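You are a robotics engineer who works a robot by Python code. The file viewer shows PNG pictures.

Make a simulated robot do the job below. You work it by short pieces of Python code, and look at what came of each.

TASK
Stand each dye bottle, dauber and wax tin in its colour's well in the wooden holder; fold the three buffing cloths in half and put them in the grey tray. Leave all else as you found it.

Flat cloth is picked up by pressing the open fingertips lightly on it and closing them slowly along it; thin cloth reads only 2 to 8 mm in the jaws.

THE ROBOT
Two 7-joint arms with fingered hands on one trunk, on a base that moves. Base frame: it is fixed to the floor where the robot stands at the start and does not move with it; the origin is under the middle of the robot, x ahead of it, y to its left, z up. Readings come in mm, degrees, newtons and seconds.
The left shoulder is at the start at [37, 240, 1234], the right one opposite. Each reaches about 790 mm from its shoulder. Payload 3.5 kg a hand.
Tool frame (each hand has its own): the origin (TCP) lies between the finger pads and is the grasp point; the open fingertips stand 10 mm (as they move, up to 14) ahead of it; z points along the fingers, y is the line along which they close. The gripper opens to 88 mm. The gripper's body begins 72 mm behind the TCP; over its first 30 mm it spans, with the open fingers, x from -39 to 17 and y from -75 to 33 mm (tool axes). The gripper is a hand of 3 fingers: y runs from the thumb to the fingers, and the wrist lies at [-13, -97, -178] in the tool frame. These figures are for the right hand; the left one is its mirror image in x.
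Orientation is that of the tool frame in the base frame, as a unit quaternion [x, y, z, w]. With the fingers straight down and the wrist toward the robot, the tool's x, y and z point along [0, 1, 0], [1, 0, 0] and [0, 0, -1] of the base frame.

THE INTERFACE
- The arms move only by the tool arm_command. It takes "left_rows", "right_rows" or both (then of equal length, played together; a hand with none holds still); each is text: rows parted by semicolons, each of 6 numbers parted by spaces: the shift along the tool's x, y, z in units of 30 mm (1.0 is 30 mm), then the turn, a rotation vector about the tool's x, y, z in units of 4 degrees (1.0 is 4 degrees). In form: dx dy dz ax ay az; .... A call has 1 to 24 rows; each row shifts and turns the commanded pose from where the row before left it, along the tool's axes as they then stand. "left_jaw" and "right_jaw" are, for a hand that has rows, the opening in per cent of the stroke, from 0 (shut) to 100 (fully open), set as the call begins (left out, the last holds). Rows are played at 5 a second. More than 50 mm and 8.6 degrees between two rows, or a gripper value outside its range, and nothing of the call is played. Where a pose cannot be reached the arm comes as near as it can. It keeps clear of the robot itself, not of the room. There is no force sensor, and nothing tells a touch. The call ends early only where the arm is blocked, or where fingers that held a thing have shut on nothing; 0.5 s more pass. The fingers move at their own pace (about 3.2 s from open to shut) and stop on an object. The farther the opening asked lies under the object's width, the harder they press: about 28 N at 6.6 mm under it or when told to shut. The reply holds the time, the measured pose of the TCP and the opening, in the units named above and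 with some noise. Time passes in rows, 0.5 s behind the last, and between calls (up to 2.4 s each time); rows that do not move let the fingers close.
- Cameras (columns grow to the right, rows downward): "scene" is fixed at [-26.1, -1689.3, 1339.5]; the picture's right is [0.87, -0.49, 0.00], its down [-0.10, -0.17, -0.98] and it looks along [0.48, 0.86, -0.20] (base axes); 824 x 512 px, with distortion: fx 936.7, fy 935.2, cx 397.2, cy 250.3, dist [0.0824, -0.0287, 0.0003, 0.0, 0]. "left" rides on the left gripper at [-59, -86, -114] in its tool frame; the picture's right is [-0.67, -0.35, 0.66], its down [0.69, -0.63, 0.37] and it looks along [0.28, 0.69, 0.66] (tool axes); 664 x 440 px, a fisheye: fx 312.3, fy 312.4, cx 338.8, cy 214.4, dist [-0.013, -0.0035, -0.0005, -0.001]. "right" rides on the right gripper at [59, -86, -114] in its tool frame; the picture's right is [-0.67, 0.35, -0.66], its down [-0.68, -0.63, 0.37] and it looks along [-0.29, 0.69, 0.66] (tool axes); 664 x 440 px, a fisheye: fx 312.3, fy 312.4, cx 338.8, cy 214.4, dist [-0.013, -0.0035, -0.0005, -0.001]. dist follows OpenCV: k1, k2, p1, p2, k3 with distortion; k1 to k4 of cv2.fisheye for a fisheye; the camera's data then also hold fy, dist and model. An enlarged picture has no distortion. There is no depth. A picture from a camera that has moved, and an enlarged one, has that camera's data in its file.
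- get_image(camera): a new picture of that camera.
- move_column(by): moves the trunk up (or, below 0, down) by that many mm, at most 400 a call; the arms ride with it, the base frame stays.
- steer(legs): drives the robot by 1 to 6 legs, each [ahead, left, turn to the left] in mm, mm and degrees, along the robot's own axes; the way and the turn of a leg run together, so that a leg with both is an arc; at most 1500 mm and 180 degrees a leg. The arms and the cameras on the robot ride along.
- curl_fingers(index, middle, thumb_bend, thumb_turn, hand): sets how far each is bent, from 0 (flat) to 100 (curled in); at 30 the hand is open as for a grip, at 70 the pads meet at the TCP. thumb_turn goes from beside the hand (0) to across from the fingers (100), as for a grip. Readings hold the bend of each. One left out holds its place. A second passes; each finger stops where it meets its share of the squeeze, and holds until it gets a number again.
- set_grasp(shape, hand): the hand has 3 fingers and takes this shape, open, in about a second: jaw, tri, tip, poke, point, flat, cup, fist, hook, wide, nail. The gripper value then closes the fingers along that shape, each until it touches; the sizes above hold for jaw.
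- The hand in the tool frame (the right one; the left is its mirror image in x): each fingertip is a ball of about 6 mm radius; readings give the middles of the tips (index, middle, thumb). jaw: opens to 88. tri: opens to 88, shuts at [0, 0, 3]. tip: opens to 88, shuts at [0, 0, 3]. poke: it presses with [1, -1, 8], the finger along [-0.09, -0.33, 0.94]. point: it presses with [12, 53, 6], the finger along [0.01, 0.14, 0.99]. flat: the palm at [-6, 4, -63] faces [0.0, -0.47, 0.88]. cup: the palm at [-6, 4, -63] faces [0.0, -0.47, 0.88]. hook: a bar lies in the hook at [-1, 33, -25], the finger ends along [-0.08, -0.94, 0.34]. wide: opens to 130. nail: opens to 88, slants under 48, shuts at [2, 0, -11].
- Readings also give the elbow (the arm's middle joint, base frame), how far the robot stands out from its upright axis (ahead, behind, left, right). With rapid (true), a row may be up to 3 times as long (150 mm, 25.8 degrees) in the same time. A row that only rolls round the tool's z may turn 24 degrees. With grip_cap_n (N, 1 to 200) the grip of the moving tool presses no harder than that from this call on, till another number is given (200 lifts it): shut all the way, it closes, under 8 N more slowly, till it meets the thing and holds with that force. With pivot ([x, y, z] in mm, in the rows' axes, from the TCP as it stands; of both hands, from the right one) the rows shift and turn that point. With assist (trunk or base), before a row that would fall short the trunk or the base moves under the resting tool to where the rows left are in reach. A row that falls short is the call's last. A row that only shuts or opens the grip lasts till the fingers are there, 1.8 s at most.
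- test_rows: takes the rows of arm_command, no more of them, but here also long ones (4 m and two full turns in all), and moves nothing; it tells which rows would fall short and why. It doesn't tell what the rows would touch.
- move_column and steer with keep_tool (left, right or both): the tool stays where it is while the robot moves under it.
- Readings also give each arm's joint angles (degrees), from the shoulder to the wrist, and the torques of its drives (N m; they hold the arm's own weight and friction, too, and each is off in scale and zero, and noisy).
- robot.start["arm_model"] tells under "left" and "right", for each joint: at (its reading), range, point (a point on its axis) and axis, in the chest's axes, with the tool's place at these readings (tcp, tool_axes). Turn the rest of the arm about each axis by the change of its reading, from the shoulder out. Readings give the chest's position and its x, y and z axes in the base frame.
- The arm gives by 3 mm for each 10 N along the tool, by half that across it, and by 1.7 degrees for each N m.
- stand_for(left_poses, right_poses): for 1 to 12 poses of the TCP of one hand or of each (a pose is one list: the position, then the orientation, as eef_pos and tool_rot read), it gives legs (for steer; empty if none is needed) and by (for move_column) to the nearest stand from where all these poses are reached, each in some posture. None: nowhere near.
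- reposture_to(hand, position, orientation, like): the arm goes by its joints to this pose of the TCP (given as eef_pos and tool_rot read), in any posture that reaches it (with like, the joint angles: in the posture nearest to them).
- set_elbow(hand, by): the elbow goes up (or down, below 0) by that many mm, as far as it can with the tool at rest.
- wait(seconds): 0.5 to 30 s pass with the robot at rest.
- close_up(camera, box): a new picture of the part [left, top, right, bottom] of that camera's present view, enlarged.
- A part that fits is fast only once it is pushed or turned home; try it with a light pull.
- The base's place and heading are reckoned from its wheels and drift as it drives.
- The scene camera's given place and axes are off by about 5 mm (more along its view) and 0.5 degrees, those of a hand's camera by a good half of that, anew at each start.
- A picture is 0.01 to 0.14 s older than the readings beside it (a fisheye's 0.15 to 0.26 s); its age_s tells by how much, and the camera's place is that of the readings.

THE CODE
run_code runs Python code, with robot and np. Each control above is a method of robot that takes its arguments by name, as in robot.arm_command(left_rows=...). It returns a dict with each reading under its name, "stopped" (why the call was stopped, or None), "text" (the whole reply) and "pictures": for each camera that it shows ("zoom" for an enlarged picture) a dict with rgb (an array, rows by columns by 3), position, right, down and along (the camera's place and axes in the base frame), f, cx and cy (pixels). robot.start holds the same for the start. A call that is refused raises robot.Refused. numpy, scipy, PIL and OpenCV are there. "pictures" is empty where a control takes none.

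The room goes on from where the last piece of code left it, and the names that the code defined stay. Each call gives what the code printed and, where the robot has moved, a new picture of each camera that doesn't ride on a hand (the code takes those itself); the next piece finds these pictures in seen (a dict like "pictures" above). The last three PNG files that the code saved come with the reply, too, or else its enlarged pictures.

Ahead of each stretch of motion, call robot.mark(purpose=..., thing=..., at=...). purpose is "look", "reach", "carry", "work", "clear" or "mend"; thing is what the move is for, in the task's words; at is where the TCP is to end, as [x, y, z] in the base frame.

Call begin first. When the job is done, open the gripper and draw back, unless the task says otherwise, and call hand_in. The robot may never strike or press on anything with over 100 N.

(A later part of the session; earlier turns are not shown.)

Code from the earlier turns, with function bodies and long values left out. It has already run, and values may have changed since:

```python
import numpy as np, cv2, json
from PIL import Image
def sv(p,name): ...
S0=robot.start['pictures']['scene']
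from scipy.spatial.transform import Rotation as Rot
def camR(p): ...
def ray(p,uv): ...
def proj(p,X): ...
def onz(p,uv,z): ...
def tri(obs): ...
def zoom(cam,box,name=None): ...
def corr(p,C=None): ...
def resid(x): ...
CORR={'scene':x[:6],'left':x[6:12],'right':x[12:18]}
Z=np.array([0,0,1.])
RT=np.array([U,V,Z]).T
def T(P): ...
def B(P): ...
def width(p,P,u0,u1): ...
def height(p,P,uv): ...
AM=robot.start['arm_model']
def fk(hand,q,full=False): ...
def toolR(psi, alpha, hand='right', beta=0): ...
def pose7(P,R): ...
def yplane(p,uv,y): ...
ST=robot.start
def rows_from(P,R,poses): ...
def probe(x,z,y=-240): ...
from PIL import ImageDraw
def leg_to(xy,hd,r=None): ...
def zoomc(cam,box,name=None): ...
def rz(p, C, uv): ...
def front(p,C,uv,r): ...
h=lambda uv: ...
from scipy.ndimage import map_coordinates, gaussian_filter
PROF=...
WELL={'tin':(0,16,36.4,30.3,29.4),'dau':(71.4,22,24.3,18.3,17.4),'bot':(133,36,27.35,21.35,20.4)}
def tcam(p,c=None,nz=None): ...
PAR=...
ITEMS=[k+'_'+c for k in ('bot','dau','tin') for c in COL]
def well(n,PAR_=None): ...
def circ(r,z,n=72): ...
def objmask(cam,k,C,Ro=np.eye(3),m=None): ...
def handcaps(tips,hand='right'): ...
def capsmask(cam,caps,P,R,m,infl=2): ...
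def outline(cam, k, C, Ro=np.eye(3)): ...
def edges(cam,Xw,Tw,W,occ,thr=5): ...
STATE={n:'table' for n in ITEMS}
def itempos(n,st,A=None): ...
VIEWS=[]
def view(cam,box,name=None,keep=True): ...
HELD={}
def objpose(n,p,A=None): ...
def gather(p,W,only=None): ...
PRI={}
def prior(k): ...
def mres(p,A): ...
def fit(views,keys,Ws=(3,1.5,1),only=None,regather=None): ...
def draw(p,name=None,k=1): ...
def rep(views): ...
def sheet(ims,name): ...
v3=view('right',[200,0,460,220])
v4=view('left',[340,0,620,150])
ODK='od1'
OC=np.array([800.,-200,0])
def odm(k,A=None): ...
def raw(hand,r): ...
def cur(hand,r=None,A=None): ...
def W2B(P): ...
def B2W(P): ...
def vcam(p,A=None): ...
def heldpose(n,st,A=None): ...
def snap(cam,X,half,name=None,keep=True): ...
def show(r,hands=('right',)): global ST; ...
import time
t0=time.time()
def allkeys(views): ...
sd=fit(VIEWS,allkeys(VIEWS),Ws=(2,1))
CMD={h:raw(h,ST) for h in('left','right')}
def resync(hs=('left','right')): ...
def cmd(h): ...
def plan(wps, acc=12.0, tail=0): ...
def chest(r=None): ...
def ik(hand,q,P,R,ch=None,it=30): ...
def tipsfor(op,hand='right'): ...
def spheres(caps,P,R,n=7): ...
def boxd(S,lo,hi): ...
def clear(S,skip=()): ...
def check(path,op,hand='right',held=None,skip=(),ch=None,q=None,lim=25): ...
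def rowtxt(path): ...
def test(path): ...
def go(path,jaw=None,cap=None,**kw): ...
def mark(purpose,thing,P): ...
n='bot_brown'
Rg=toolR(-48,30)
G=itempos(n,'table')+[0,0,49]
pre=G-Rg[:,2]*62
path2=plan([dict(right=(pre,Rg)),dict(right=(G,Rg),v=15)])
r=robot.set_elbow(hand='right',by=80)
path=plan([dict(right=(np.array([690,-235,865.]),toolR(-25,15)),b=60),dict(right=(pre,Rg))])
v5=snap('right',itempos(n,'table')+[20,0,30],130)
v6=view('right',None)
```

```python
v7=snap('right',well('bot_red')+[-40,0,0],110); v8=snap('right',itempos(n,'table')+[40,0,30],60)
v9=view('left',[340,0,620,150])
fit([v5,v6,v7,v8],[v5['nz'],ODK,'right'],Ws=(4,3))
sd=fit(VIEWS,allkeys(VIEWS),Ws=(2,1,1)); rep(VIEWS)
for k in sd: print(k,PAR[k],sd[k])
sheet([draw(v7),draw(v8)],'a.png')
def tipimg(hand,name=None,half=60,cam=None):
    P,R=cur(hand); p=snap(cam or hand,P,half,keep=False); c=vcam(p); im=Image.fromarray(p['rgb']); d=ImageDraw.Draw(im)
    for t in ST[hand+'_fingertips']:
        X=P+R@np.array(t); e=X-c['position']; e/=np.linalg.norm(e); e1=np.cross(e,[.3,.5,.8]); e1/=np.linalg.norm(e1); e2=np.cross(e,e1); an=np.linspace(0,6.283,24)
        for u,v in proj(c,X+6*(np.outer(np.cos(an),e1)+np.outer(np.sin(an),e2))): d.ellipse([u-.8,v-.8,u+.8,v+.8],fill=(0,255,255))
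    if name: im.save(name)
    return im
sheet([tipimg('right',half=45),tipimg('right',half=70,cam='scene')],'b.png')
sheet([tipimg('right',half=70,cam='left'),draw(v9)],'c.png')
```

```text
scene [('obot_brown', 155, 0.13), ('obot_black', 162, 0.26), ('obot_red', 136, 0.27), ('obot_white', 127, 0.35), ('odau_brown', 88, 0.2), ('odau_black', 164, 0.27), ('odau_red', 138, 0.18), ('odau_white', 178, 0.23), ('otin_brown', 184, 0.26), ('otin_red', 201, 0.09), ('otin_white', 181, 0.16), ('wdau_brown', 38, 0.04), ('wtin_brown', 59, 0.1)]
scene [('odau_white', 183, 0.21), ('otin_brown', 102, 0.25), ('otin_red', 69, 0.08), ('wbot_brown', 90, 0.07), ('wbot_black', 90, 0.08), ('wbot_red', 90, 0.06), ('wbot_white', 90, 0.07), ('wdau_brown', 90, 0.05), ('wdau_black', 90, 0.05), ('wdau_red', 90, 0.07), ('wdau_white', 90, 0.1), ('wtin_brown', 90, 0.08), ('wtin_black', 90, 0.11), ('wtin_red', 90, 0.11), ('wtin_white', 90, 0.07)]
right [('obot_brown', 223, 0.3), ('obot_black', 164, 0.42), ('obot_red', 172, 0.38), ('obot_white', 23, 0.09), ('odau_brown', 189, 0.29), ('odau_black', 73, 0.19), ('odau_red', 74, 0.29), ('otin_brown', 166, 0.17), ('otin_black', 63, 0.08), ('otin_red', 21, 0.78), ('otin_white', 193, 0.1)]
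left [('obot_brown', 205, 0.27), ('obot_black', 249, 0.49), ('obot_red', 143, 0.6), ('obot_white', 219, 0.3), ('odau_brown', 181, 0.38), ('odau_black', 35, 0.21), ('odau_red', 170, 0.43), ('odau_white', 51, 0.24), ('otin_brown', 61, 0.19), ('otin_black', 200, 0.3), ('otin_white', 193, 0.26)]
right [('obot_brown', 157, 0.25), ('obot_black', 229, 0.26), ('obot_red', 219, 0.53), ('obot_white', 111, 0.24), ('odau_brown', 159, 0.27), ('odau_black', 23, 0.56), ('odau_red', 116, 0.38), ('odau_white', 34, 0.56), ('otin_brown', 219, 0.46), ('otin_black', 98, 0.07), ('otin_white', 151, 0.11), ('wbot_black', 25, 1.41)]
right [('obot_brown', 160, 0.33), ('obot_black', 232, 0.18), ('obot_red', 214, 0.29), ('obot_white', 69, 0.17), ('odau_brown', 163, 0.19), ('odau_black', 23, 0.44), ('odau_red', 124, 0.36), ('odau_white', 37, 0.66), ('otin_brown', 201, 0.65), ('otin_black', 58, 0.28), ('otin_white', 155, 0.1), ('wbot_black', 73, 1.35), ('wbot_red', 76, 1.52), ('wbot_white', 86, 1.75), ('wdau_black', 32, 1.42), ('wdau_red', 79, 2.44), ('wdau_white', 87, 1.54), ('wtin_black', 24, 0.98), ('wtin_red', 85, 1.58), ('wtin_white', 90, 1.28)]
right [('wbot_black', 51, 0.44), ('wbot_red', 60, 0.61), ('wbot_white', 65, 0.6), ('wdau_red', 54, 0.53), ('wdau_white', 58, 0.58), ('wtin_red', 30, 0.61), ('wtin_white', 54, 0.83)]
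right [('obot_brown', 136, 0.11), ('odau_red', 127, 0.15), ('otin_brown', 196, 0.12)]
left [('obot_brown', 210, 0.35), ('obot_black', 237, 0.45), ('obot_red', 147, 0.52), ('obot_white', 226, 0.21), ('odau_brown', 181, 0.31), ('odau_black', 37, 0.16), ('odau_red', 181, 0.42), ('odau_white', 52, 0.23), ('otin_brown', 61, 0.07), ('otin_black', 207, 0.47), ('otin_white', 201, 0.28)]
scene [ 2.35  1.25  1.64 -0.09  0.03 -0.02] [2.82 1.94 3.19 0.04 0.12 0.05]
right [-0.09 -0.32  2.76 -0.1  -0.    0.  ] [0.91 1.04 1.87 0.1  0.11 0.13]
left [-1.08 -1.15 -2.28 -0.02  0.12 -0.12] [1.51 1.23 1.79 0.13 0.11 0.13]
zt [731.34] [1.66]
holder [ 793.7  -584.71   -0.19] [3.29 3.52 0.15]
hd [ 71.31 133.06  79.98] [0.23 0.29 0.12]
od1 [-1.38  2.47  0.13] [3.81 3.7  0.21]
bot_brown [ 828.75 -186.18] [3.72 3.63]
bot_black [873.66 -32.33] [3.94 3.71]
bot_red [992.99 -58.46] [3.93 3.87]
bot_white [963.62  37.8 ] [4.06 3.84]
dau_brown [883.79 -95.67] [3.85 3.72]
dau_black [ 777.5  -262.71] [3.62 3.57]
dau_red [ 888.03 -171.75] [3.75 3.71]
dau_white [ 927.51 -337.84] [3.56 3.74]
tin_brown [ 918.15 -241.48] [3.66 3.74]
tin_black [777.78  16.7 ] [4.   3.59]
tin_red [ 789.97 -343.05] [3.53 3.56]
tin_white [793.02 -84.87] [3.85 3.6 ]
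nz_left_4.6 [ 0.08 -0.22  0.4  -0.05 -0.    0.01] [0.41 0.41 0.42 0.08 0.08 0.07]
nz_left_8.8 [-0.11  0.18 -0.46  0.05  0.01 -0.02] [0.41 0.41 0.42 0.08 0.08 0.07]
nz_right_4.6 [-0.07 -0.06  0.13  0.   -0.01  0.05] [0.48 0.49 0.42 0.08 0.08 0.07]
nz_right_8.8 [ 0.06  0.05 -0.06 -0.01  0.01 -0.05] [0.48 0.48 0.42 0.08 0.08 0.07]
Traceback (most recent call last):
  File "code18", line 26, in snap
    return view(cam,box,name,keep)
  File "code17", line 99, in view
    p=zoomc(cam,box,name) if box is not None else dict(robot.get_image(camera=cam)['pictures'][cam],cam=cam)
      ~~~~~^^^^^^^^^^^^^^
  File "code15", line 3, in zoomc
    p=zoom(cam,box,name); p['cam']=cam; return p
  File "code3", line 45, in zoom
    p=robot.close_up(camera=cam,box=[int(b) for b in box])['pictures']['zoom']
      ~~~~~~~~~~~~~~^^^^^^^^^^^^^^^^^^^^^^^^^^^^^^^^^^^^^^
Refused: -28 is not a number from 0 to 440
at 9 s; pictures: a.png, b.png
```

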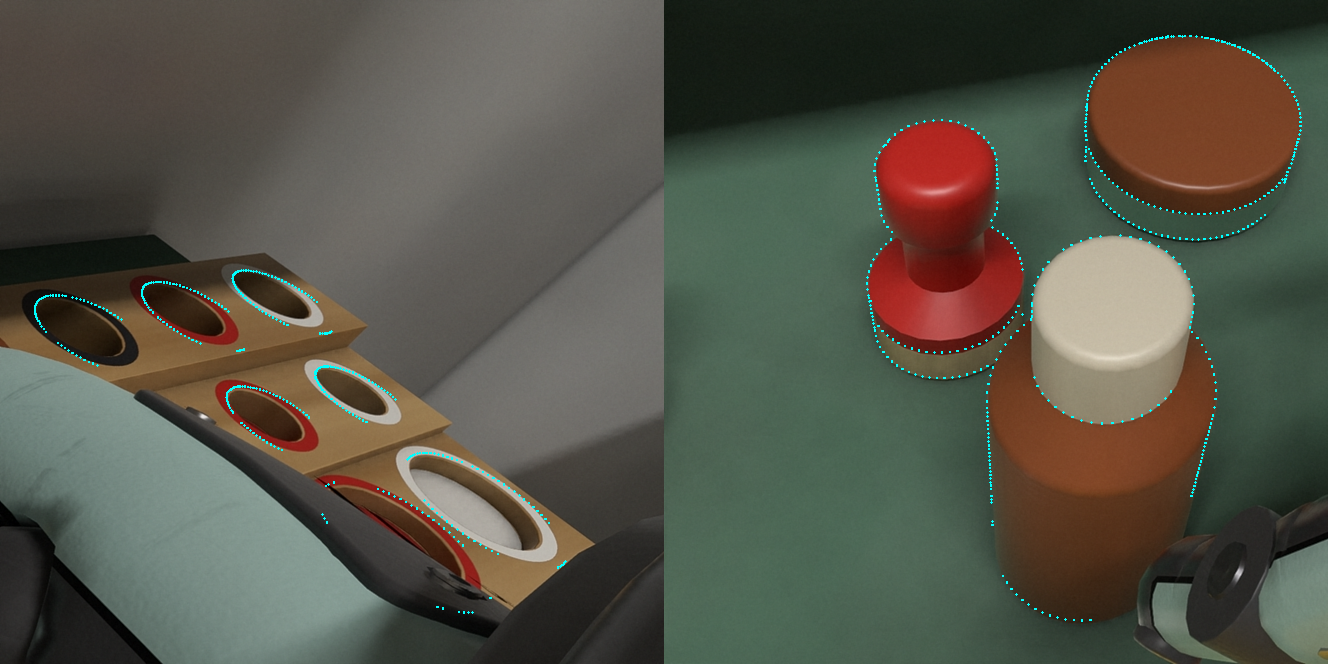

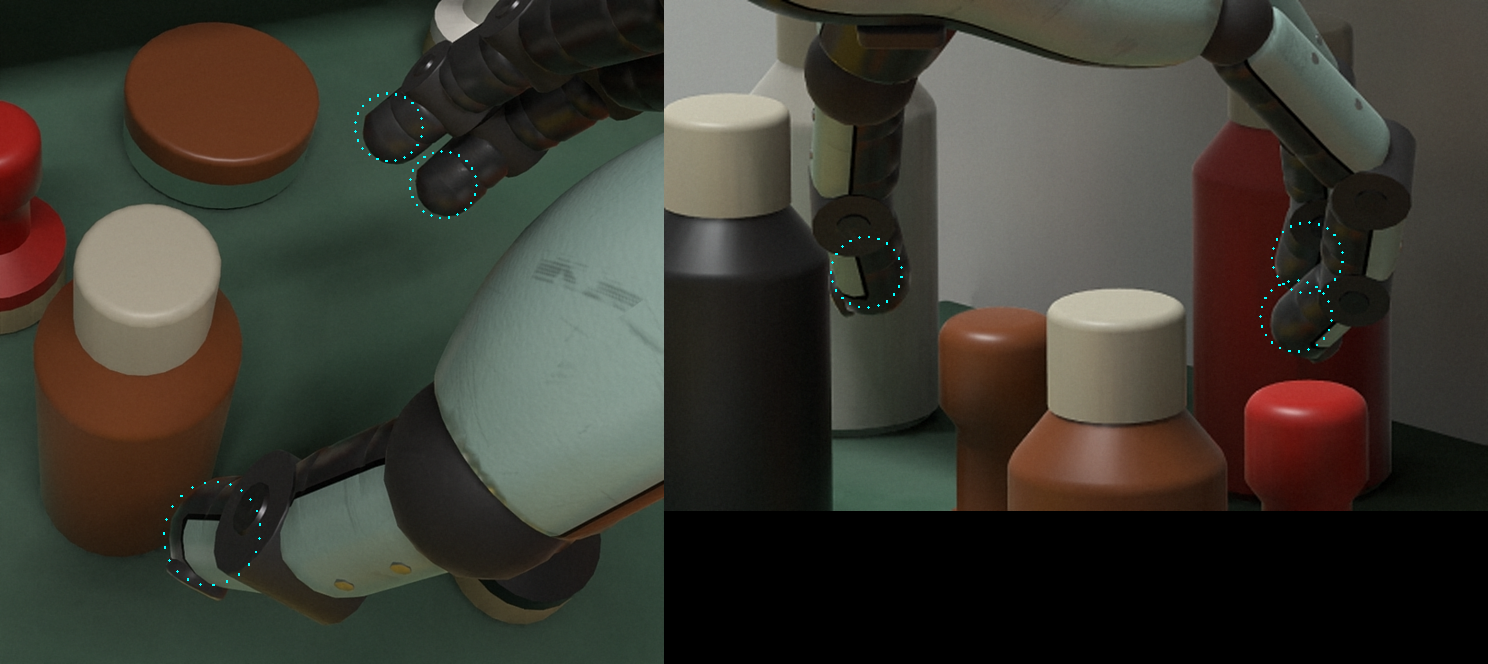

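```python
def edges(cam,Xw,Tw,W,occ,thr=5,pol=0,Cw=None):
    if len(Xw)<2: return np.zeros(0,int),np.zeros((0,2)),np.zeros((0,2)),1
    if 'sm' not in cam['store']: cam['store']['sm']=gaussian_filter(np.sqrt(cam['rgb'].astype(float)/255)*255,(1,1,0))
    im=cam['store']['sm']; uv=proj(cam,Xw); t=proj(cam,Xw+Tw*.2)-uv; t/=np.linalg.norm(t,axis=1)[:,None]+1e-9; n=np.c_[-t[:,1],t[:,0]]
    if pol: n*=np.sign(((uv-proj(cam,Cw))*n).sum(1))[:,None]
    sc=cam['f']/np.mean((Xw-cam['position'])@cam['along'] if cam.get('model')!='fisheye' else np.linalg.norm(Xw-cam['position'],axis=1)); w=max(2.5,W*sc); s=np.arange(-w-1,w+1.01,.5)
    H,Wd=im.shape[:2]; ok=(uv[:,0]>w+3)&(uv[:,0]<Wd-w-3)&(uv[:,1]>w+3)&(uv[:,1]<H-w-3)
    ok&=map_coordinates(occ,uv[:,::-1].T,order=0,cval=1)==0
    g=0
    for dt in (-2,0,2):
        S=uv[:,None,:]+s[None,:,None]*n[:,None,:]+dt*t[:,None,:]
        g=g+np.stack([map_coordinates(im[...,c],[S[...,1],S[...,0]],order=1,mode='nearest') for c in range(3)],-1)/3
    D=g[:,2:]-g[:,:-2]; G=np.linalg.norm(D,axis=2); s=s[1:-1]
    if pol: G=G*(D[...,1]*pol>0)
    pk=np.zeros_like(G); pk[:,1:-1]=np.where((G[:,1:-1]>=G[:,2:])&(G[:,1:-1]>=G[:,:-2]),G[:,1:-1],0)
    j=np.argmax(np.sqrt(pk)*np.exp(-.5*(s/(w*.9))**2),1); i=np.arange(len(j)); ok&=pk[i,j]>thr; j=np.clip(j,1,len(s)-2)
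    a,b,c=G[i,j-1],G[i,j],G[i,j+1]; off=s[j]+.25*(a-c)/np.minimum(a-2*b+c,-1e-6)
    idx=np.where(ok)[0]; return idx,(uv+off[:,None]*n)[idx],n[idx],sc
def gather(p,W,only=None):
    cam=vcam(p); out=[]; base=np.zeros(p['rgb'].shape[:2],np.uint8)
    for hd in ('right','left'):
        P,R=cur(hd,p['ST']); capsmask(cam,handcaps(p['ST'][hd+'_fingertips'],hd)+([(np.array([0,-97,-178.]),R.T@(T(p['ST'][hd+'_elbow'])-P),48)] if p['cam']!=hd else []),P,R,base)
    ms={}
    for n in ITEMS:
        C,Ro=objpose(n,p); ms[n]=(np.linalg.norm((C-cam['position'])[:2]),cv2.dilate(objmask(cam,n[:3],C,Ro),np.ones((7,7),np.uint8)))
    for n in ITEMS:
        if p['state'][n]=='well' or ms[n][1].sum()<150 or (only and n not in only): continue
        occ=base.copy()
        for o in ITEMS:
            if o!=n and (ms[o][0]<ms[n][0] or p['state'][o]=='held') and p['state'][n]!='held': occ|=ms[o][1]
        C,Ro=objpose(n,p)
        if (C-cam['position'])@cam['along']<60: continue
        X,Tn=outline(cam,n[:3],C,Ro); idx,uv,nr,sc=edges(cam,X@Ro.T+C,Tn@Ro.T,W,occ)
        if len(idx)>25: out.append(('obj',n,X[idx],uv,nr,sc))
    occ=base.copy()
    for o in ITEMS: occ|=ms[o][1]
    for n in ITEMS:
        if only and 'wells' not in only: break
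        k=n[:3]; X=circ(WELL[k][2],0,90); Tn=np.c_[-X[:,1],X[:,0],0*X[:,0]]/WELL[k][2]; C=well(n)
        if (C-cam['position'])@cam['along']<60: continue
        idx,uv,nr,sc=edges(cam,X+C,Tn,min(W,5),occ,pol=-1 if 'white' in n else 1,Cw=C)
        if len(idx)>20: out.append(('well',n,X[idx],uv,nr,sc))
    p['meas']=out; return out
VIEWS.remove(v6) if False else None
VIEWS[:]=[p for p in VIEWS if p is not v6]
PAR['holder']=np.array([798.,-580,0]); 
fit([v7],['holder'],Ws=(5,3,2),only=['wells']); print(PAR['holder']); rep([v7])
gather(v7,1); 
sd=fit(VIEWS,allkeys(VIEWS),Ws=(3,2,1,1)); rep(VIEWS)
for k in sd: print(k,PAR[k],sd[k])
sheet([draw(v7),draw(v5)],'a.png'); sheet([tipimg('right',half=45),tipimg('right',half=70,cam='scene')],'b.png')
```

```text
[ 798.7  -583.62    0.27]
right [('wbot_black', 90, 0.51), ('wbot_red', 90, 0.26), ('wbot_white', 90, 0.27), ('wdau_red', 90, 0.1), ('wdau_white', 90, 0.26), ('wtin_red', 48, 0.34), ('wtin_white', 89, 0.53)]
scene [('obot_brown', 163, 0.23), ('obot_black', 178, 0.23), ('obot_red', 127, 0.25), ('obot_white', 126, 0.16), ('odau_brown', 89, 0.21), ('odau_black', 171, 0.23), ('odau_red', 147, 0.23), ('odau_white', 179, 0.19), ('otin_brown', 198, 0.18), ('otin_red', 200, 0.08), ('otin_white', 180, 0.08), ('wdau_brown', 38, 0.12), ('wtin_brown', 54, 0.11)]
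scene [('odau_white', 175, 0.19), ('otin_brown', 94, 0.33), ('otin_red', 66, 0.09), ('wbot_brown', 90, 0.1), ('wbot_black', 90, 0.03), ('wbot_red', 90, 0.05), ('wbot_white', 90, 0.06), ('wdau_brown', 90, 0.08), ('wdau_black', 90, 0.04), ('wdau_red', 90, 0.02), ('wdau_white', 90, 0.08), ('wtin_brown', 84, 0.07), ('wtin_black', 90, 0.07), ('wtin_red', 90, 0.06), ('wtin_white', 90, 0.09)]
right [('obot_brown', 228, 0.28), ('obot_black', 170, 0.38), ('obot_red', 169, 0.41), ('odau_brown', 185, 0.28), ('odau_black', 66, 0.18), ('odau_red', 73, 0.28), ('otin_brown', 164, 0.14), ('otin_black', 63, 0.08), ('otin_white', 191, 0.11)]
left [('obot_brown', 207, 0.27), ('obot_black', 250, 0.51), ('obot_red', 141, 0.56), ('obot_white', 224, 0.32), ('odau_brown', 180, 0.4), ('odau_black', 35, 0.21), ('odau_red', 169, 0.41), ('odau_white', 53, 0.22), ('otin_brown', 61, 0.16), ('otin_black', 203, 0.27), ('otin_white', 190, 0.26)]
right [('obot_brown', 155, 0.23), ('obot_black', 230, 0.27), ('obot_red', 220, 0.42), ('obot_white', 115, 0.22), ('odau_brown', 161, 0.27), ('odau_red', 122, 0.37), ('odau_white', 35, 0.33), ('otin_brown', 227, 0.46), ('otin_black', 96, 0.07), ('otin_white', 150, 0.14), ('wbot_black', 32, 0.28)]
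right [('wbot_black', 90, 0.34), ('wbot_red', 90, 0.06), ('wbot_white', 90, 0.17), ('wdau_red', 90, 0.09), ('wdau_white', 90, 0.11), ('wtin_red', 48, 0.09), ('wtin_white', 90, 0.18)]
right [('obot_brown', 138, 0.08), ('odau_red', 138, 0.13), ('otin_brown', 194, 0.12)]
left [('obot_brown', 204, 0.33), ('obot_black', 243, 0.48), ('obot_red', 146, 0.49), ('obot_white', 228, 0.23), ('odau_brown', 179, 0.3), ('odau_black', 39, 0.12), ('odau_red', 176, 0.38), ('odau_white', 54, 0.22), ('otin_brown', 62, 0.06), ('otin_black', 202, 0.41), ('otin_white', 197, 0.25)]
scene [ 2.14 -1.23  2.35 -0.18  0.04 -0.22] [2.82 1.94 3.18 0.04 0.12 0.05]
right [-0.11  0.12  3.89 -0.08 -0.06  0.05] [0.92 1.05 1.87 0.1  0.11 0.13]
left [-0.75 -1.25 -1.59 -0.03  0.13 -0.09] [1.53 1.24 1.8  0.13 0.11 0.13]
zt [730.42] [1.66]
holder [ 797.   -583.59    0.28] [3.28 3.52 0.15]
hd [ 71.88 134.03  79.71] [0.2  0.24 0.11]
od1 [-2.19  1.05  0.12] [3.81 3.69 0.21]
bot_brown [ 828.27 -187.78] [3.71 3.63]
bot_black [873.29 -33.99] [3.93 3.71]
bot_red [992.49 -60.05] [3.92 3.87]
bot_white [963.3   36.13] [4.05 3.84]
dau_brown [883.4  -97.36] [3.84 3.71]
dau_black [ 776.87 -264.26] [3.61 3.56]
dau_red [ 887.56 -173.37] [3.74 3.71]
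dau_white [ 926.9  -339.46] [3.55 3.73]
tin_brown [ 917.68 -242.97] [3.66 3.74]
tin_black [777.52  15.17] [4.   3.59]
tin_red [ 791.34 -343.04] [3.52 3.56]
tin_white [792.66 -86.54] [3.84 3.6 ]
nz_left_4.6 [ 0.08 -0.22  0.42 -0.05  0.    0.01] [0.41 0.4  0.42 0.08 0.08 0.07]
nz_left_8.8 [-0.1   0.18 -0.47  0.05  0.01 -0.02] [0.41 0.4  0.42 0.08 0.08 0.07]
nz_right_4.6 [-0.09 -0.07  0.14  0.02 -0.01  0.01] [0.49 0.49 0.42 0.08 0.08 0.08]
nz_right_8.8 [ 0.09  0.08 -0.04 -0.03  0.   -0.01] [0.49 0.48 0.42 0.08 0.09 0.08]
at 9 s; pictures: a.png, b.png
```

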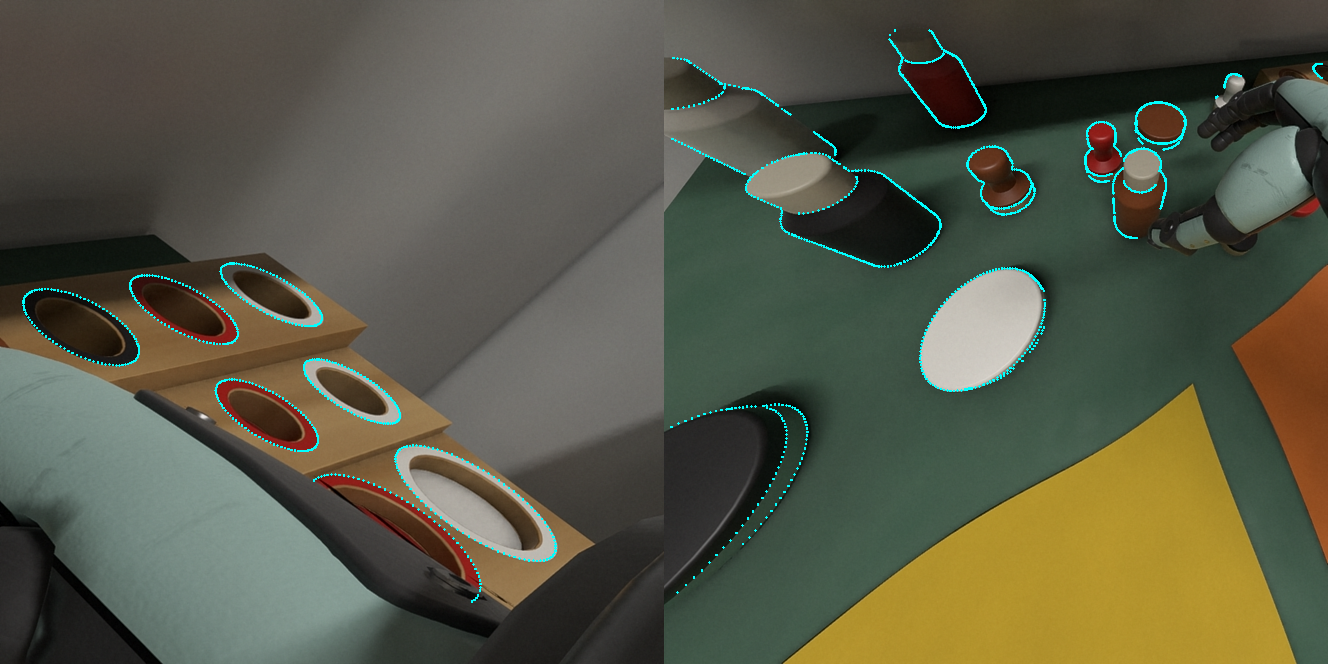

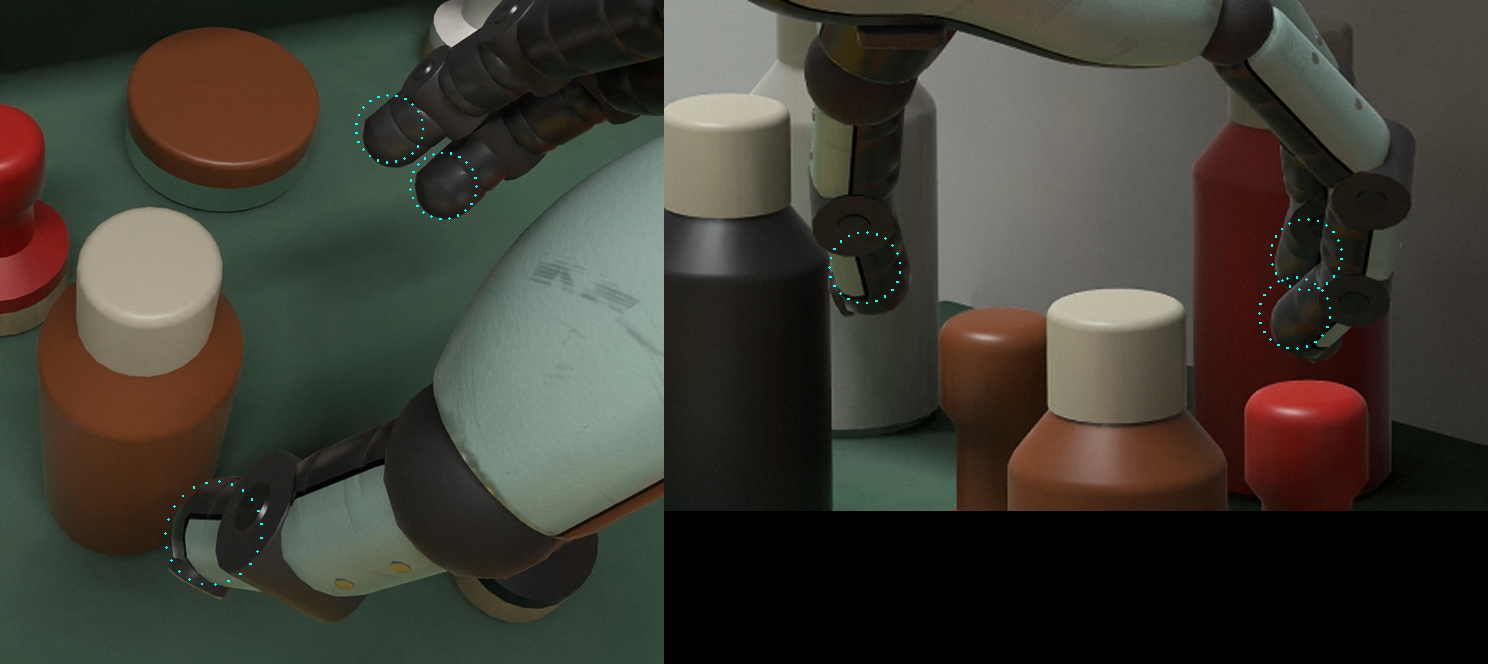

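```python
def hold(hs,k=1): return {h:[cmd(h)]*k for h in hs}
def grip(n,cap=12):
    go(hold(['right']),jaw=0,cap=cap)
    print('   tips',ST['right_fingertips'])
def attach(n):
    P,R=cur('right'); C=itempos(n,STATE[n]); HELD[n]=R.T.copy(); PAR['h_'+n]=np.r_[R.T@(C-P),0,0]; STATE[n]='held'; PRI['h_'+n]=(PAR['h_'+n].copy(),np.array([3,3,3,4,4.]))
resync(('right',)); G=itempos(n,'table')+[0,0,50.5]
path=plan([dict(right=(G,Rg),v=18)]); check(path,56); go(path,jaw=56)
grip(n); attach(n)
w1=snap('right',itempos(n,'table')+[0,0,35],55,keep=False); w2=snap('scene',itempos(n,'table')+[0,0,45],90,keep=False)
for p in (w1,w2): gather(p,2)
rep([w1,w2]); sheet([draw(w1),draw(w2)],'a.png')
```

```text
rows 5 ik err 0.3 elbow z [828, 829, 831, 832, 833] q [  45.   16.  -24.   95.   25. -102.  124.]
   ['hand-bot_brown 7 @4']
t 10.3 stopped None chest [ 239.8   -65.23 1077.3 ] bow 13.4 trunk [-159.0, 296.0]
  right P [ 828.3  -187.96  781.  ] open 57.1 elbow [ 471. -346.  834.] q [45.0, 16.3, -23.2, 95.4, 25.5, -102.7, 123.7]
   err [ 0.03 -0.18  0.08] [-0.07  0.23  0.07]
t 12.2 stopped None chest [ 239.93  -65.16 1077.2 ] bow 13.4 trunk [-159.0, 296.0]
  right P [ 828.26 -187.74  780.9 ] open 29.4 elbow [ 471. -346.  834.] q [44.9, 16.3, -23.2, 95.5, 25.5, -102.7, 123.7]
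   err [-0.01  0.04 -0.02] [0.03 0.25 0.1 ]
   tips [[4.8, 18.6, 3.9], [-9.1, 18.8, 2.7], [0.4, -24.0, 2.6]]
right [('obot_brown', 96, 0.99), ('odau_red', 130, 0.81), ('otin_brown', 44, 0.95)]
scene [('obot_brown', 86, 0.14), ('obot_black', 91, 0.24), ('odau_brown', 43, 0.25), ('odau_black', 27, 0.14), ('odau_red', 61, 0.11), ('otin_brown', 63, 0.05), ('otin_white', 90, 0.31)]
at 12 s; pictures: scene, a.png
```

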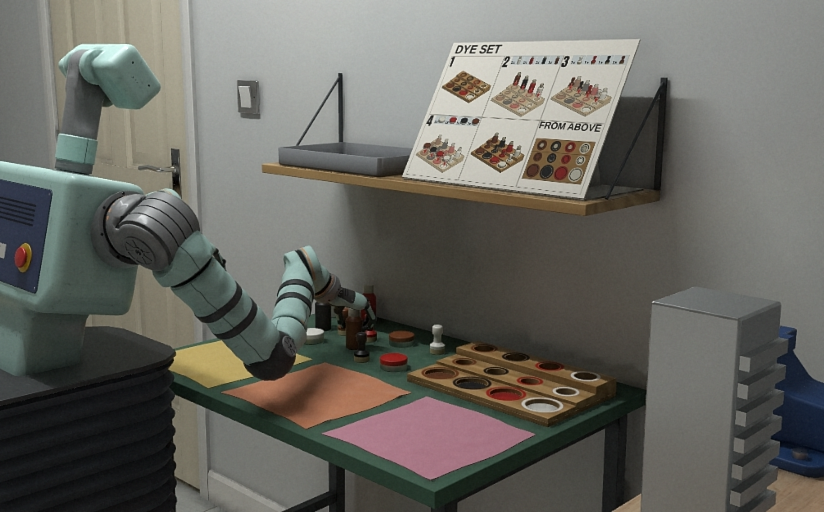

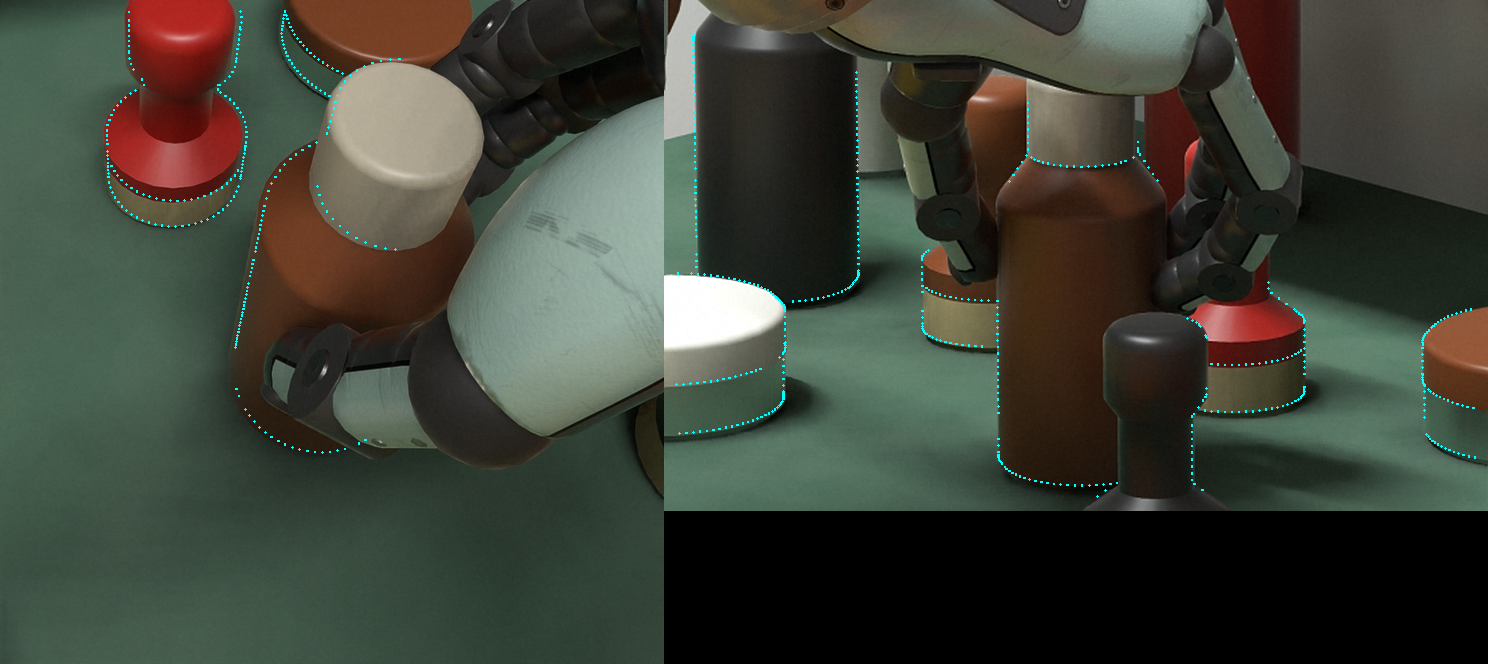

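```python
def tcp_for(n,C,Rw):
    # TCP pose that puts the held thing upright with its foot at C; Rw: wanted tool orientation (nominal)
    h=PAR['h_'+n]; Ro=HELD[n]@Rot.from_rotvec(np.radians([h[3],h[4],0])).as_matrix(); a=Rw@Ro[:,2]
    w=np.cross(a,Z); Rf=Rot.from_rotvec(w/max(np.linalg.norm(w),1e-9)*np.arccos(np.clip(a[2],-1,1))).as_matrix()@Rw
    return np.array(C,float)-Rf@h[:3],Rf
def measure(n,half=60,name='a.png',Ws=(3,2,1),free=True):
    C,Ro=heldpose(n,ST); W_=well(n)
    a=snap('right',(C+W_)/2+[0,0,12],half,keep=False); b=snap('scene',(C+W_)/2+[0,0,22],95,keep=False); c=view('right',[120,60,560,400],keep=False)
    PRI[a['nz']]=(np.zeros(6),np.array([1,1,1,.2,.2,.2])); PRI['holder']=(PAR['holder'].copy(),np.array([.5,.5,.1]))
    sd=fit([a,b,c],[a['nz'],'h_'+n,'holder'],Ws=Ws); rep([a,b])
    C,Ro=heldpose(n,ST); W_=well(n)
    print('nz',PAR[a['nz']],'h',PAR['h_'+n],'sd',sd['h_'+n],'holder',PAR['holder']); print('foot - well',C-W_,'tilt',np.degrees(Ro[:2,2]))
    sheet([draw(a),draw(b)],name); return a,b,c
Rw=toolR(-62,30); Wp=well(n); P0,R0_=cmd('right'); H=tcp_for(n,Wp+[0,0,12],Rw)
mark('carry','brown dye bottle',H[0]-[0,0,39])
path=plan([dict(right=(P0+[0,0,82],R0_),b=35,v=30),dict(right=(np.r_[H[0][:2],P0[2]+82],H[1]),b=25),dict(right=H,v=20)]); check(path,36,held=n,lim=35)
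if test(path): go(path)
mv=measure(n)
```

```text
rows 15 ik err 0.1 elbow z [834, 837, 843, 849, 854, 860, 867, 876, 887, 899, 911, 919, 924, 920, 917] q [ 56.  37.  -6.  65.  34. -81. 103.]
   ['held-table 2 @1', 'held-holder 12 @15', 'held-dau_red 26 @1', 'held-dau_white 26 @9', 'hand-dau_red 30 @1', 'arm-shelf 31 @12']
TEST every row is in reach
t 16.1 stopped None chest [ 240.5   -66.06 1076.9 ] bow 13.5 trunk [-159.0, 296.0]
  right P [ 930.79 -463.35  828.1 ] open 29.4 elbow [ 514. -437.  916.] q [55.6, 36.6, -5.4, 66.0, 34.0, -81.6, 102.3]
   err [ 0.34 -0.01 -0.8 ] [-0.02  0.08  0.26]
right [('obot_brown', 97, 0.05)]
scene [('obot_brown', 114, 0.21), ('odau_white', 77, 0.16), ('wbot_brown', 75, 0.14), ('wbot_black', 82, 0.07), ('wdau_brown', 51, 0.07)]
nz [ 0.82 -0.28  0.34  0.    0.1  -0.1 ] h [-24.23  -0.33  43.35   0.27   0.08] sd [0.4  0.23 0.41 0.26 0.33] holder [ 796.51 -584.09    0.26]
foot - well [ 0.97  1.25 12.02] tilt [ 0.1  -0.26]
at 16 s; pictures: scene, a.png
```

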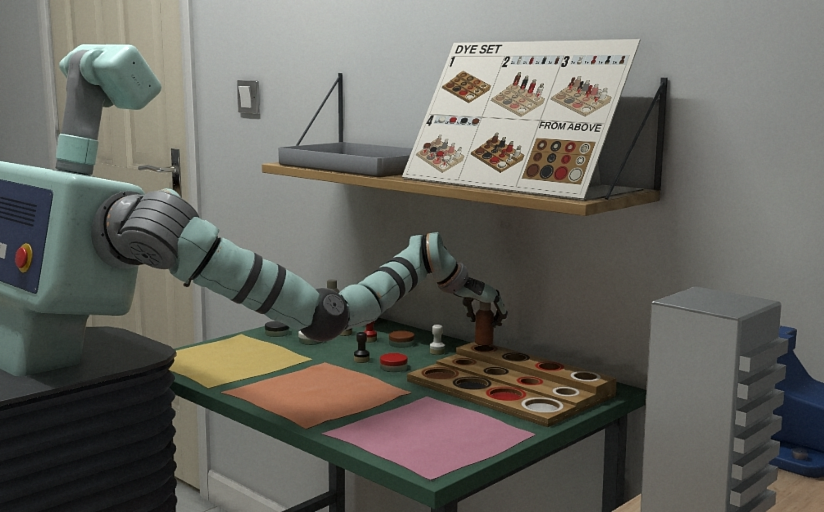

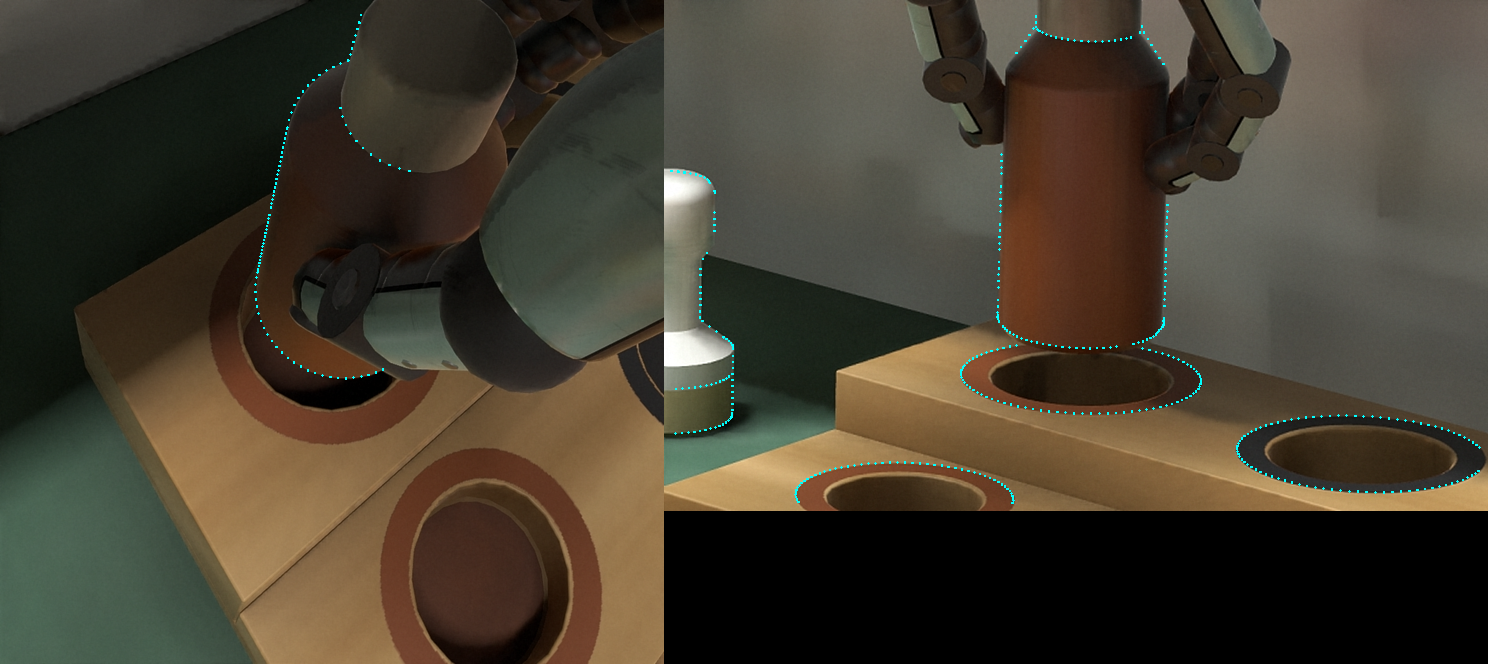

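```python
def objmask(cam,k,C,Ro=np.eye(3),m=None):
    if m is None: m=np.zeros(cam['rgb'].shape[:2],np.uint8)
    pr=PROF[k]; X=[circ(r,z,48)@Ro.T+C for r,z in pr]
    if ((np.concatenate(X)-cam['position'])@cam['along']).min()<15: return m
    cs=[proj(cam,x) for x in X]
    for a,b in zip(cs[:-1],cs[1:]):
        cv2.fillConvexPoly(m,cv2.convexHull(np.clip(np.r_[a,b]*16,-1e6,1e6).astype(np.int32)),1,shift=4)
    return m
a=mv[0]; cam=vcam(a); base=np.zeros(a['rgb'].shape[:2],np.uint8); P,R=cur('right')
capsmask(cam,handcaps(ST['right_fingertips']),P,R,base); print(base.mean())
b2=np.zeros_like(base); P,R=cur('left'); capsmask(cam,handcaps(ST['left_fingertips'],'left'),P,R,b2); print(b2.mean(),{o:objmask(cam,o[:3],*objpose(o,a)).mean() for o in ITEMS})
im=a['rgb'].copy(); im[base>0]=im[base>0]//2+[0,0,100]
gather(a,3); rep([a]); sheet([Image.fromarray(im),draw(a)],'a.png')
C=well('dau_brown'); X=circ(24.3,0,90); Tn=np.c_[-X[:,1],X[:,0],0*X[:,0]]/24.3
for thr in (5,3,2): print(len(edges(cam,X+C,Tn,3,base,thr=thr,pol=1,Cw=C)[0]))
```

```text
0.2870813071563362
0.0 {'bot_brown': np.float64(0.16054126143126723), 'bot_black': np.float64(0.0), 'bot_red': np.float64(0.0), 'bot_white': np.float64(0.0), 'dau_brown': np.float64(0.0), 'dau_black': np.float64(0.0), 'dau_red': np.float64(0.0), 'dau_white': np.float64(0.0), 'tin_brown': np.float64(0.0), 'tin_black': np.float64(0.0), 'tin_red': np.float64(0.0), 'tin_white': np.float64(0.0)}
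right [('obot_brown', 95, 0.05), ('wbot_brown', 45, 1.56), ('wdau_brown', 60, 2.19)]
60
60
60
at 16 s; pictures: a.png
```

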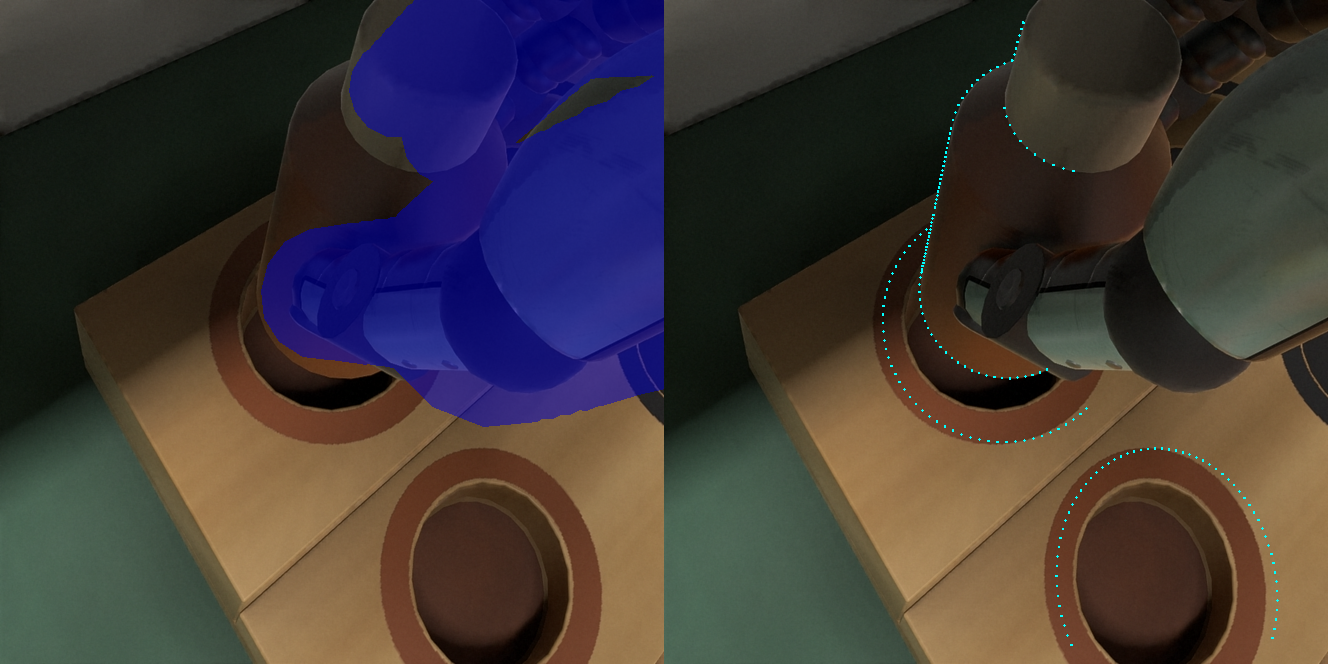

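```python
a,b,c=mv; PRI.pop('holder')
fit([a],[a['nz'],'h_'+n,'holder'],Ws=(5,3,2)); print(PAR['holder'],PAR[a['nz']]); rep([a]); gather(c,3); rep([c])
a2=snap('right',well('tin_black'),90,keep=False); a3=snap('right',itempos('dau_white','table')+[-40,20,0],100,keep=False)
for p in (a2,a3): gather(p,4)
rep([a2,a3]); sheet([draw(c),draw(a2),draw(a3)],'a.png')
```

```text
[ 798.15 -581.39    0.27] [ 0.44 -0.8  -0.77 -0.04  0.06 -0.05]
right [('obot_brown', 95, 0.04), ('wbot_brown', 48, 0.15), ('wdau_brown', 61, 0.2)]
right [('obot_brown', 109, 0.21), ('odau_white', 70, 0.81), ('wbot_brown', 47, 0.07), ('wdau_brown', 90, 0.28), ('wdau_black', 36, 0.19), ('wtin_brown', 44, 0.37), ('wtin_black', 90, 0.38)]
right [('wdau_black', 36, 0.09), ('wtin_brown', 55, 0.35), ('wtin_black', 90, 0.31)]
right [('obot_brown', 46, 0.23), ('odau_white', 125, 0.82), ('otin_brown', 77, 0.91), ('otin_red', 41, 0.76), ('wbot_brown', 32, 0.06)]
at 16 s; pictures: a.png
```

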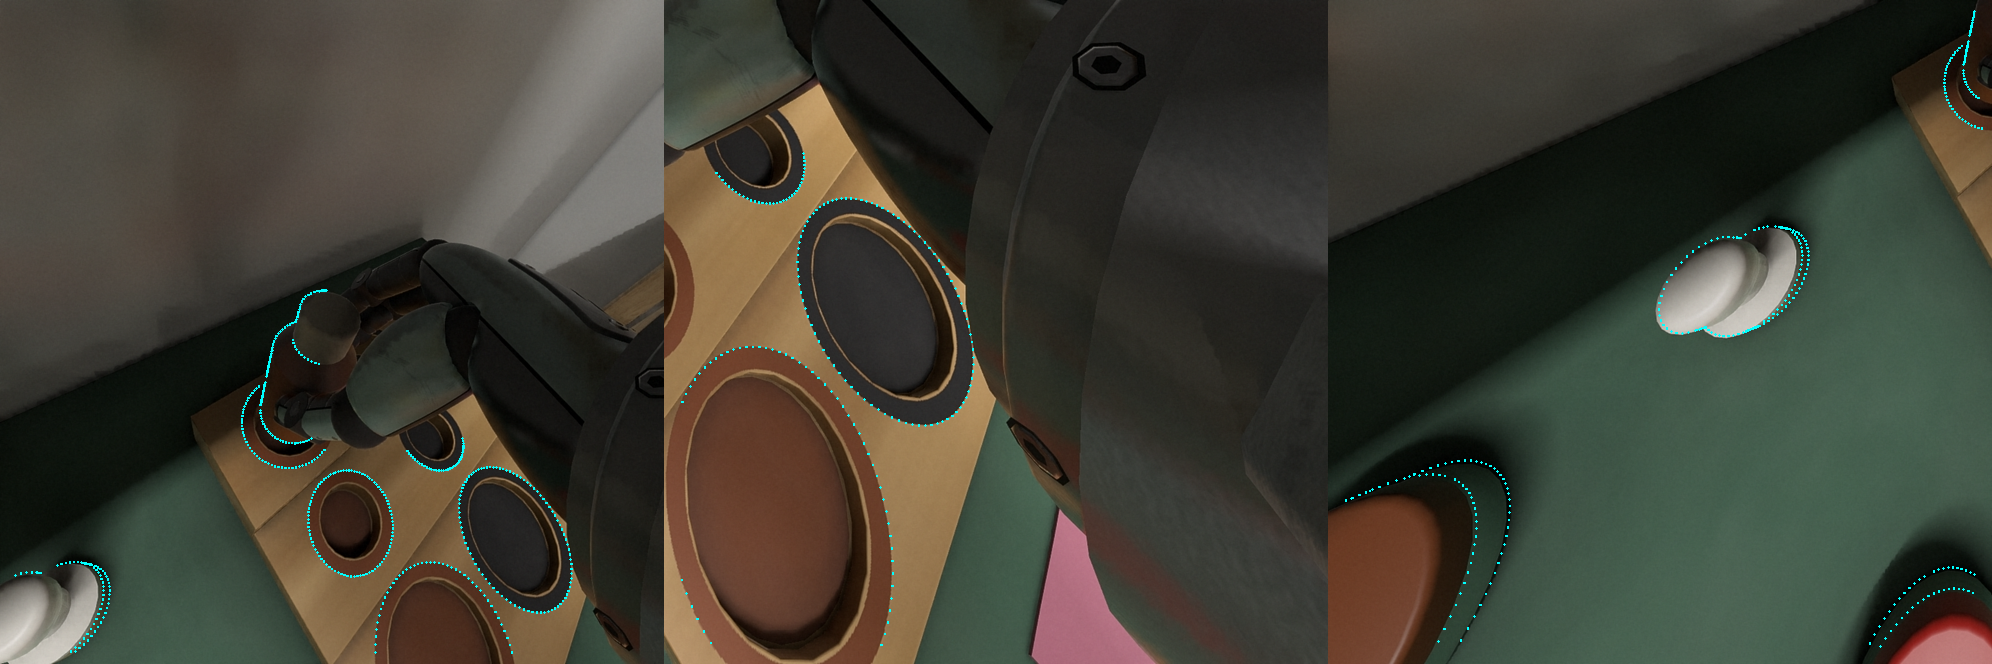

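```python
VIEWS+= [a,b,c,a2,a3]
def allkeys(views): return ['scene','right','left','zt','holder','hd']+sorted({p['ST'].get('odk',ODK) for p in views})+[n for n in ITEMS]+sorted({p['nz'] for p in views if p['nz']})+sorted({'h_'+k for p in views for k,s in p['state'].items() if s=='held'})
t0=time.time(); sd=fit(VIEWS,allkeys(VIEWS),Ws=(4,2,1,1)); rep(VIEWS)
for k in sd: print(k,PAR[k],sd[k])
C,Ro=heldpose(n,ST); print('foot - well',C-well(n),'tilt',np.degrees(Ro[:2,2]),time.time()-t0)
sheet([draw(a),draw(b)],'a.png'); sheet([tipimg('right',half=45),tipimg('right',half=70,cam='scene')],'b.png')
```

```text
scene [('obot_brown', 151, 0.31), ('obot_black', 174, 0.24), ('obot_red', 142, 0.29), ('obot_white', 128, 0.16), ('odau_brown', 89, 0.22), ('odau_black', 192, 0.24), ('odau_red', 130, 0.2), ('odau_white', 180, 0.22), ('otin_brown', 193, 0.37), ('otin_red', 194, 0.45), ('otin_white', 179, 0.1), ('wdau_brown', 38, 0.16), ('wtin_brown', 55, 0.24)]
scene [('odau_white', 170, 0.26), ('otin_brown', 96, 0.57), ('otin_red', 74, 0.45), ('wbot_brown', 90, 0.08), ('wbot_black', 90, 0.06), ('wbot_red', 90, 0.14), ('wbot_white', 90, 0.16), ('wdau_brown', 90, 0.12), ('wdau_black', 90, 0.04), ('wdau_red', 90, 0.07), ('wdau_white', 90, 0.18), ('wtin_brown', 86, 0.19), ('wtin_black', 90, 0.1), ('wtin_red', 90, 0.07), ('wtin_white', 90, 0.12)]
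right [('obot_brown', 216, 0.28), ('obot_black', 171, 0.37), ('obot_red', 170, 0.39), ('odau_brown', 186, 0.29), ('odau_black', 72, 0.21), ('odau_red', 75, 0.29), ('otin_brown', 165, 0.13), ('otin_black', 67, 0.07), ('otin_white', 194, 0.12)]
left [('obot_brown', 204, 0.28), ('obot_black', 249, 0.52), ('obot_red', 143, 0.53), ('obot_white', 223, 0.34), ('odau_brown', 178, 0.38), ('odau_black', 35, 0.19), ('odau_red', 174, 0.4), ('odau_white', 53, 0.19), ('otin_brown', 60, 0.17), ('otin_black', 199, 0.26), ('otin_white', 193, 0.27)]
right [('obot_brown', 161, 0.24), ('obot_black', 231, 0.26), ('obot_red', 221, 0.38), ('obot_white', 113, 0.24), ('odau_brown', 161, 0.28), ('odau_red', 121, 0.38), ('odau_white', 40, 0.34), ('otin_brown', 219, 0.56), ('otin_black', 97, 0.07), ('otin_white', 148, 0.11), ('wbot_black', 24, 0.16)]
right [('wbot_black', 76, 0.23), ('wbot_red', 90, 0.08), ('wbot_white', 90, 0.07), ('wdau_red', 90, 0.04), ('wdau_white', 90, 0.07), ('wtin_red', 47, 0.05), ('wtin_white', 90, 0.14)]
right [('obot_brown', 137, 0.1), ('odau_red', 132, 0.13), ('otin_brown', 187, 0.09)]
left [('obot_brown', 211, 0.37), ('obot_black', 243, 0.5), ('obot_red', 146, 0.53), ('obot_white', 229, 0.24), ('odau_brown', 179, 0.29), ('odau_black', 38, 0.11), ('odau_red', 178, 0.41), ('odau_white', 55, 0.23), ('otin_brown', 62, 0.07), ('otin_black', 201, 0.41), ('otin_white', 196, 0.24)]
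right [('obot_brown', 98, 0.1), ('wbot_brown', 47, 0.06), ('wdau_brown', 63, 0.16)]
scene [('obot_brown', 91, 0.24), ('odau_white', 81, 0.14), ('wbot_brown', 76, 0.31), ('wbot_black', 83, 0.16), ('wdau_brown', 52, 0.25)]
right [('obot_brown', 96, 0.15), ('odau_white', 70, 0.23), ('wbot_brown', 46, 0.07), ('wdau_brown', 90, 0.08), ('wdau_black', 34, 0.02), ('wtin_brown', 44, 0.15), ('wtin_black', 90, 0.1)]
right [('wdau_brown', 25, 0.07), ('wdau_black', 34, 0.13), ('wtin_brown', 63, 0.1), ('wtin_black', 90, 0.09)]
right [('obot_brown', 52, 0.18), ('odau_white', 117, 0.22), ('otin_brown', 73, 0.14), ('otin_red', 49, 0.08), ('wbot_brown', 33, 0.09)]
scene [ 2.12 -0.29  3.32 -0.18  0.05 -0.27] [2.82 1.76 3.13 0.03 0.12 0.04]
right [ 0.01 -0.1   4.5  -0.07 -0.11  0.01] [0.83 0.97 1.56 0.09 0.1  0.12]
left [-0.47 -1.46 -1.4  -0.09  0.1  -0.11] [1.34 1.18 1.6  0.12 0.1  0.12]
zt [730.04] [1.4]
holder [ 797.11 -584.01    0.23] [3.25 3.51 0.14]
hd [ 71.77 133.7   79.66] [0.13 0.17 0.09]
od1 [-3.35 -0.66  0.11] [3.76 3.62 0.19]
bot_brown [ 827.57 -189.44] [3.68 3.6 ]
bot_black [872.51 -35.66] [3.9  3.67]
bot_red [991.78 -61.58] [3.89 3.84]
bot_white [962.47  34.6 ] [4.02 3.81]
dau_brown [882.67 -98.99] [3.81 3.68]
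dau_black [ 776.2  -265.86] [3.58 3.53]
dau_red [ 886.84 -174.94] [3.71 3.68]
dau_white [ 926.25 -340.8 ] [3.51 3.71]
tin_brown [ 916.87 -244.49] [3.62 3.71]
tin_black [776.68  13.4 ] [3.97 3.55]
tin_red [ 789.73 -345.12] [3.49 3.53]
tin_white [791.94 -88.27] [3.82 3.56]
nz_left_4.6 [ 0.08 -0.22  0.41 -0.05 -0.    0.01] [0.41 0.4  0.42 0.08 0.08 0.07]
nz_left_8.8 [-0.1   0.18 -0.45  0.04  0.01 -0.02] [0.41 0.4  0.42 0.08 0.08 0.07]
nz_right_16.1 [ 1.1  -0.99 -0.9  -0.07  0.1   0.02] [0.71 0.61 0.53 0.12 0.1  0.09]
nz_right_4.6 [-0.11 -0.03  0.22  0.03  0.01  0.01] [0.48 0.48 0.42 0.08 0.08 0.07]
nz_right_8.8 [-0.17  0.28  0.13 -0.02 -0.04 -0.01] [0.44 0.44 0.38 0.08 0.08 0.07]
h_bot_brown [-23.89  -0.23  43.2    0.53   0.18] [0.91 1.12 1.48 0.23 0.3 ]
foot - well [-0.3  -0.41 12.69] tilt [ 0.13 -0.54] 20.60965609550476
at 16 s; pictures: a.png, b.png
```

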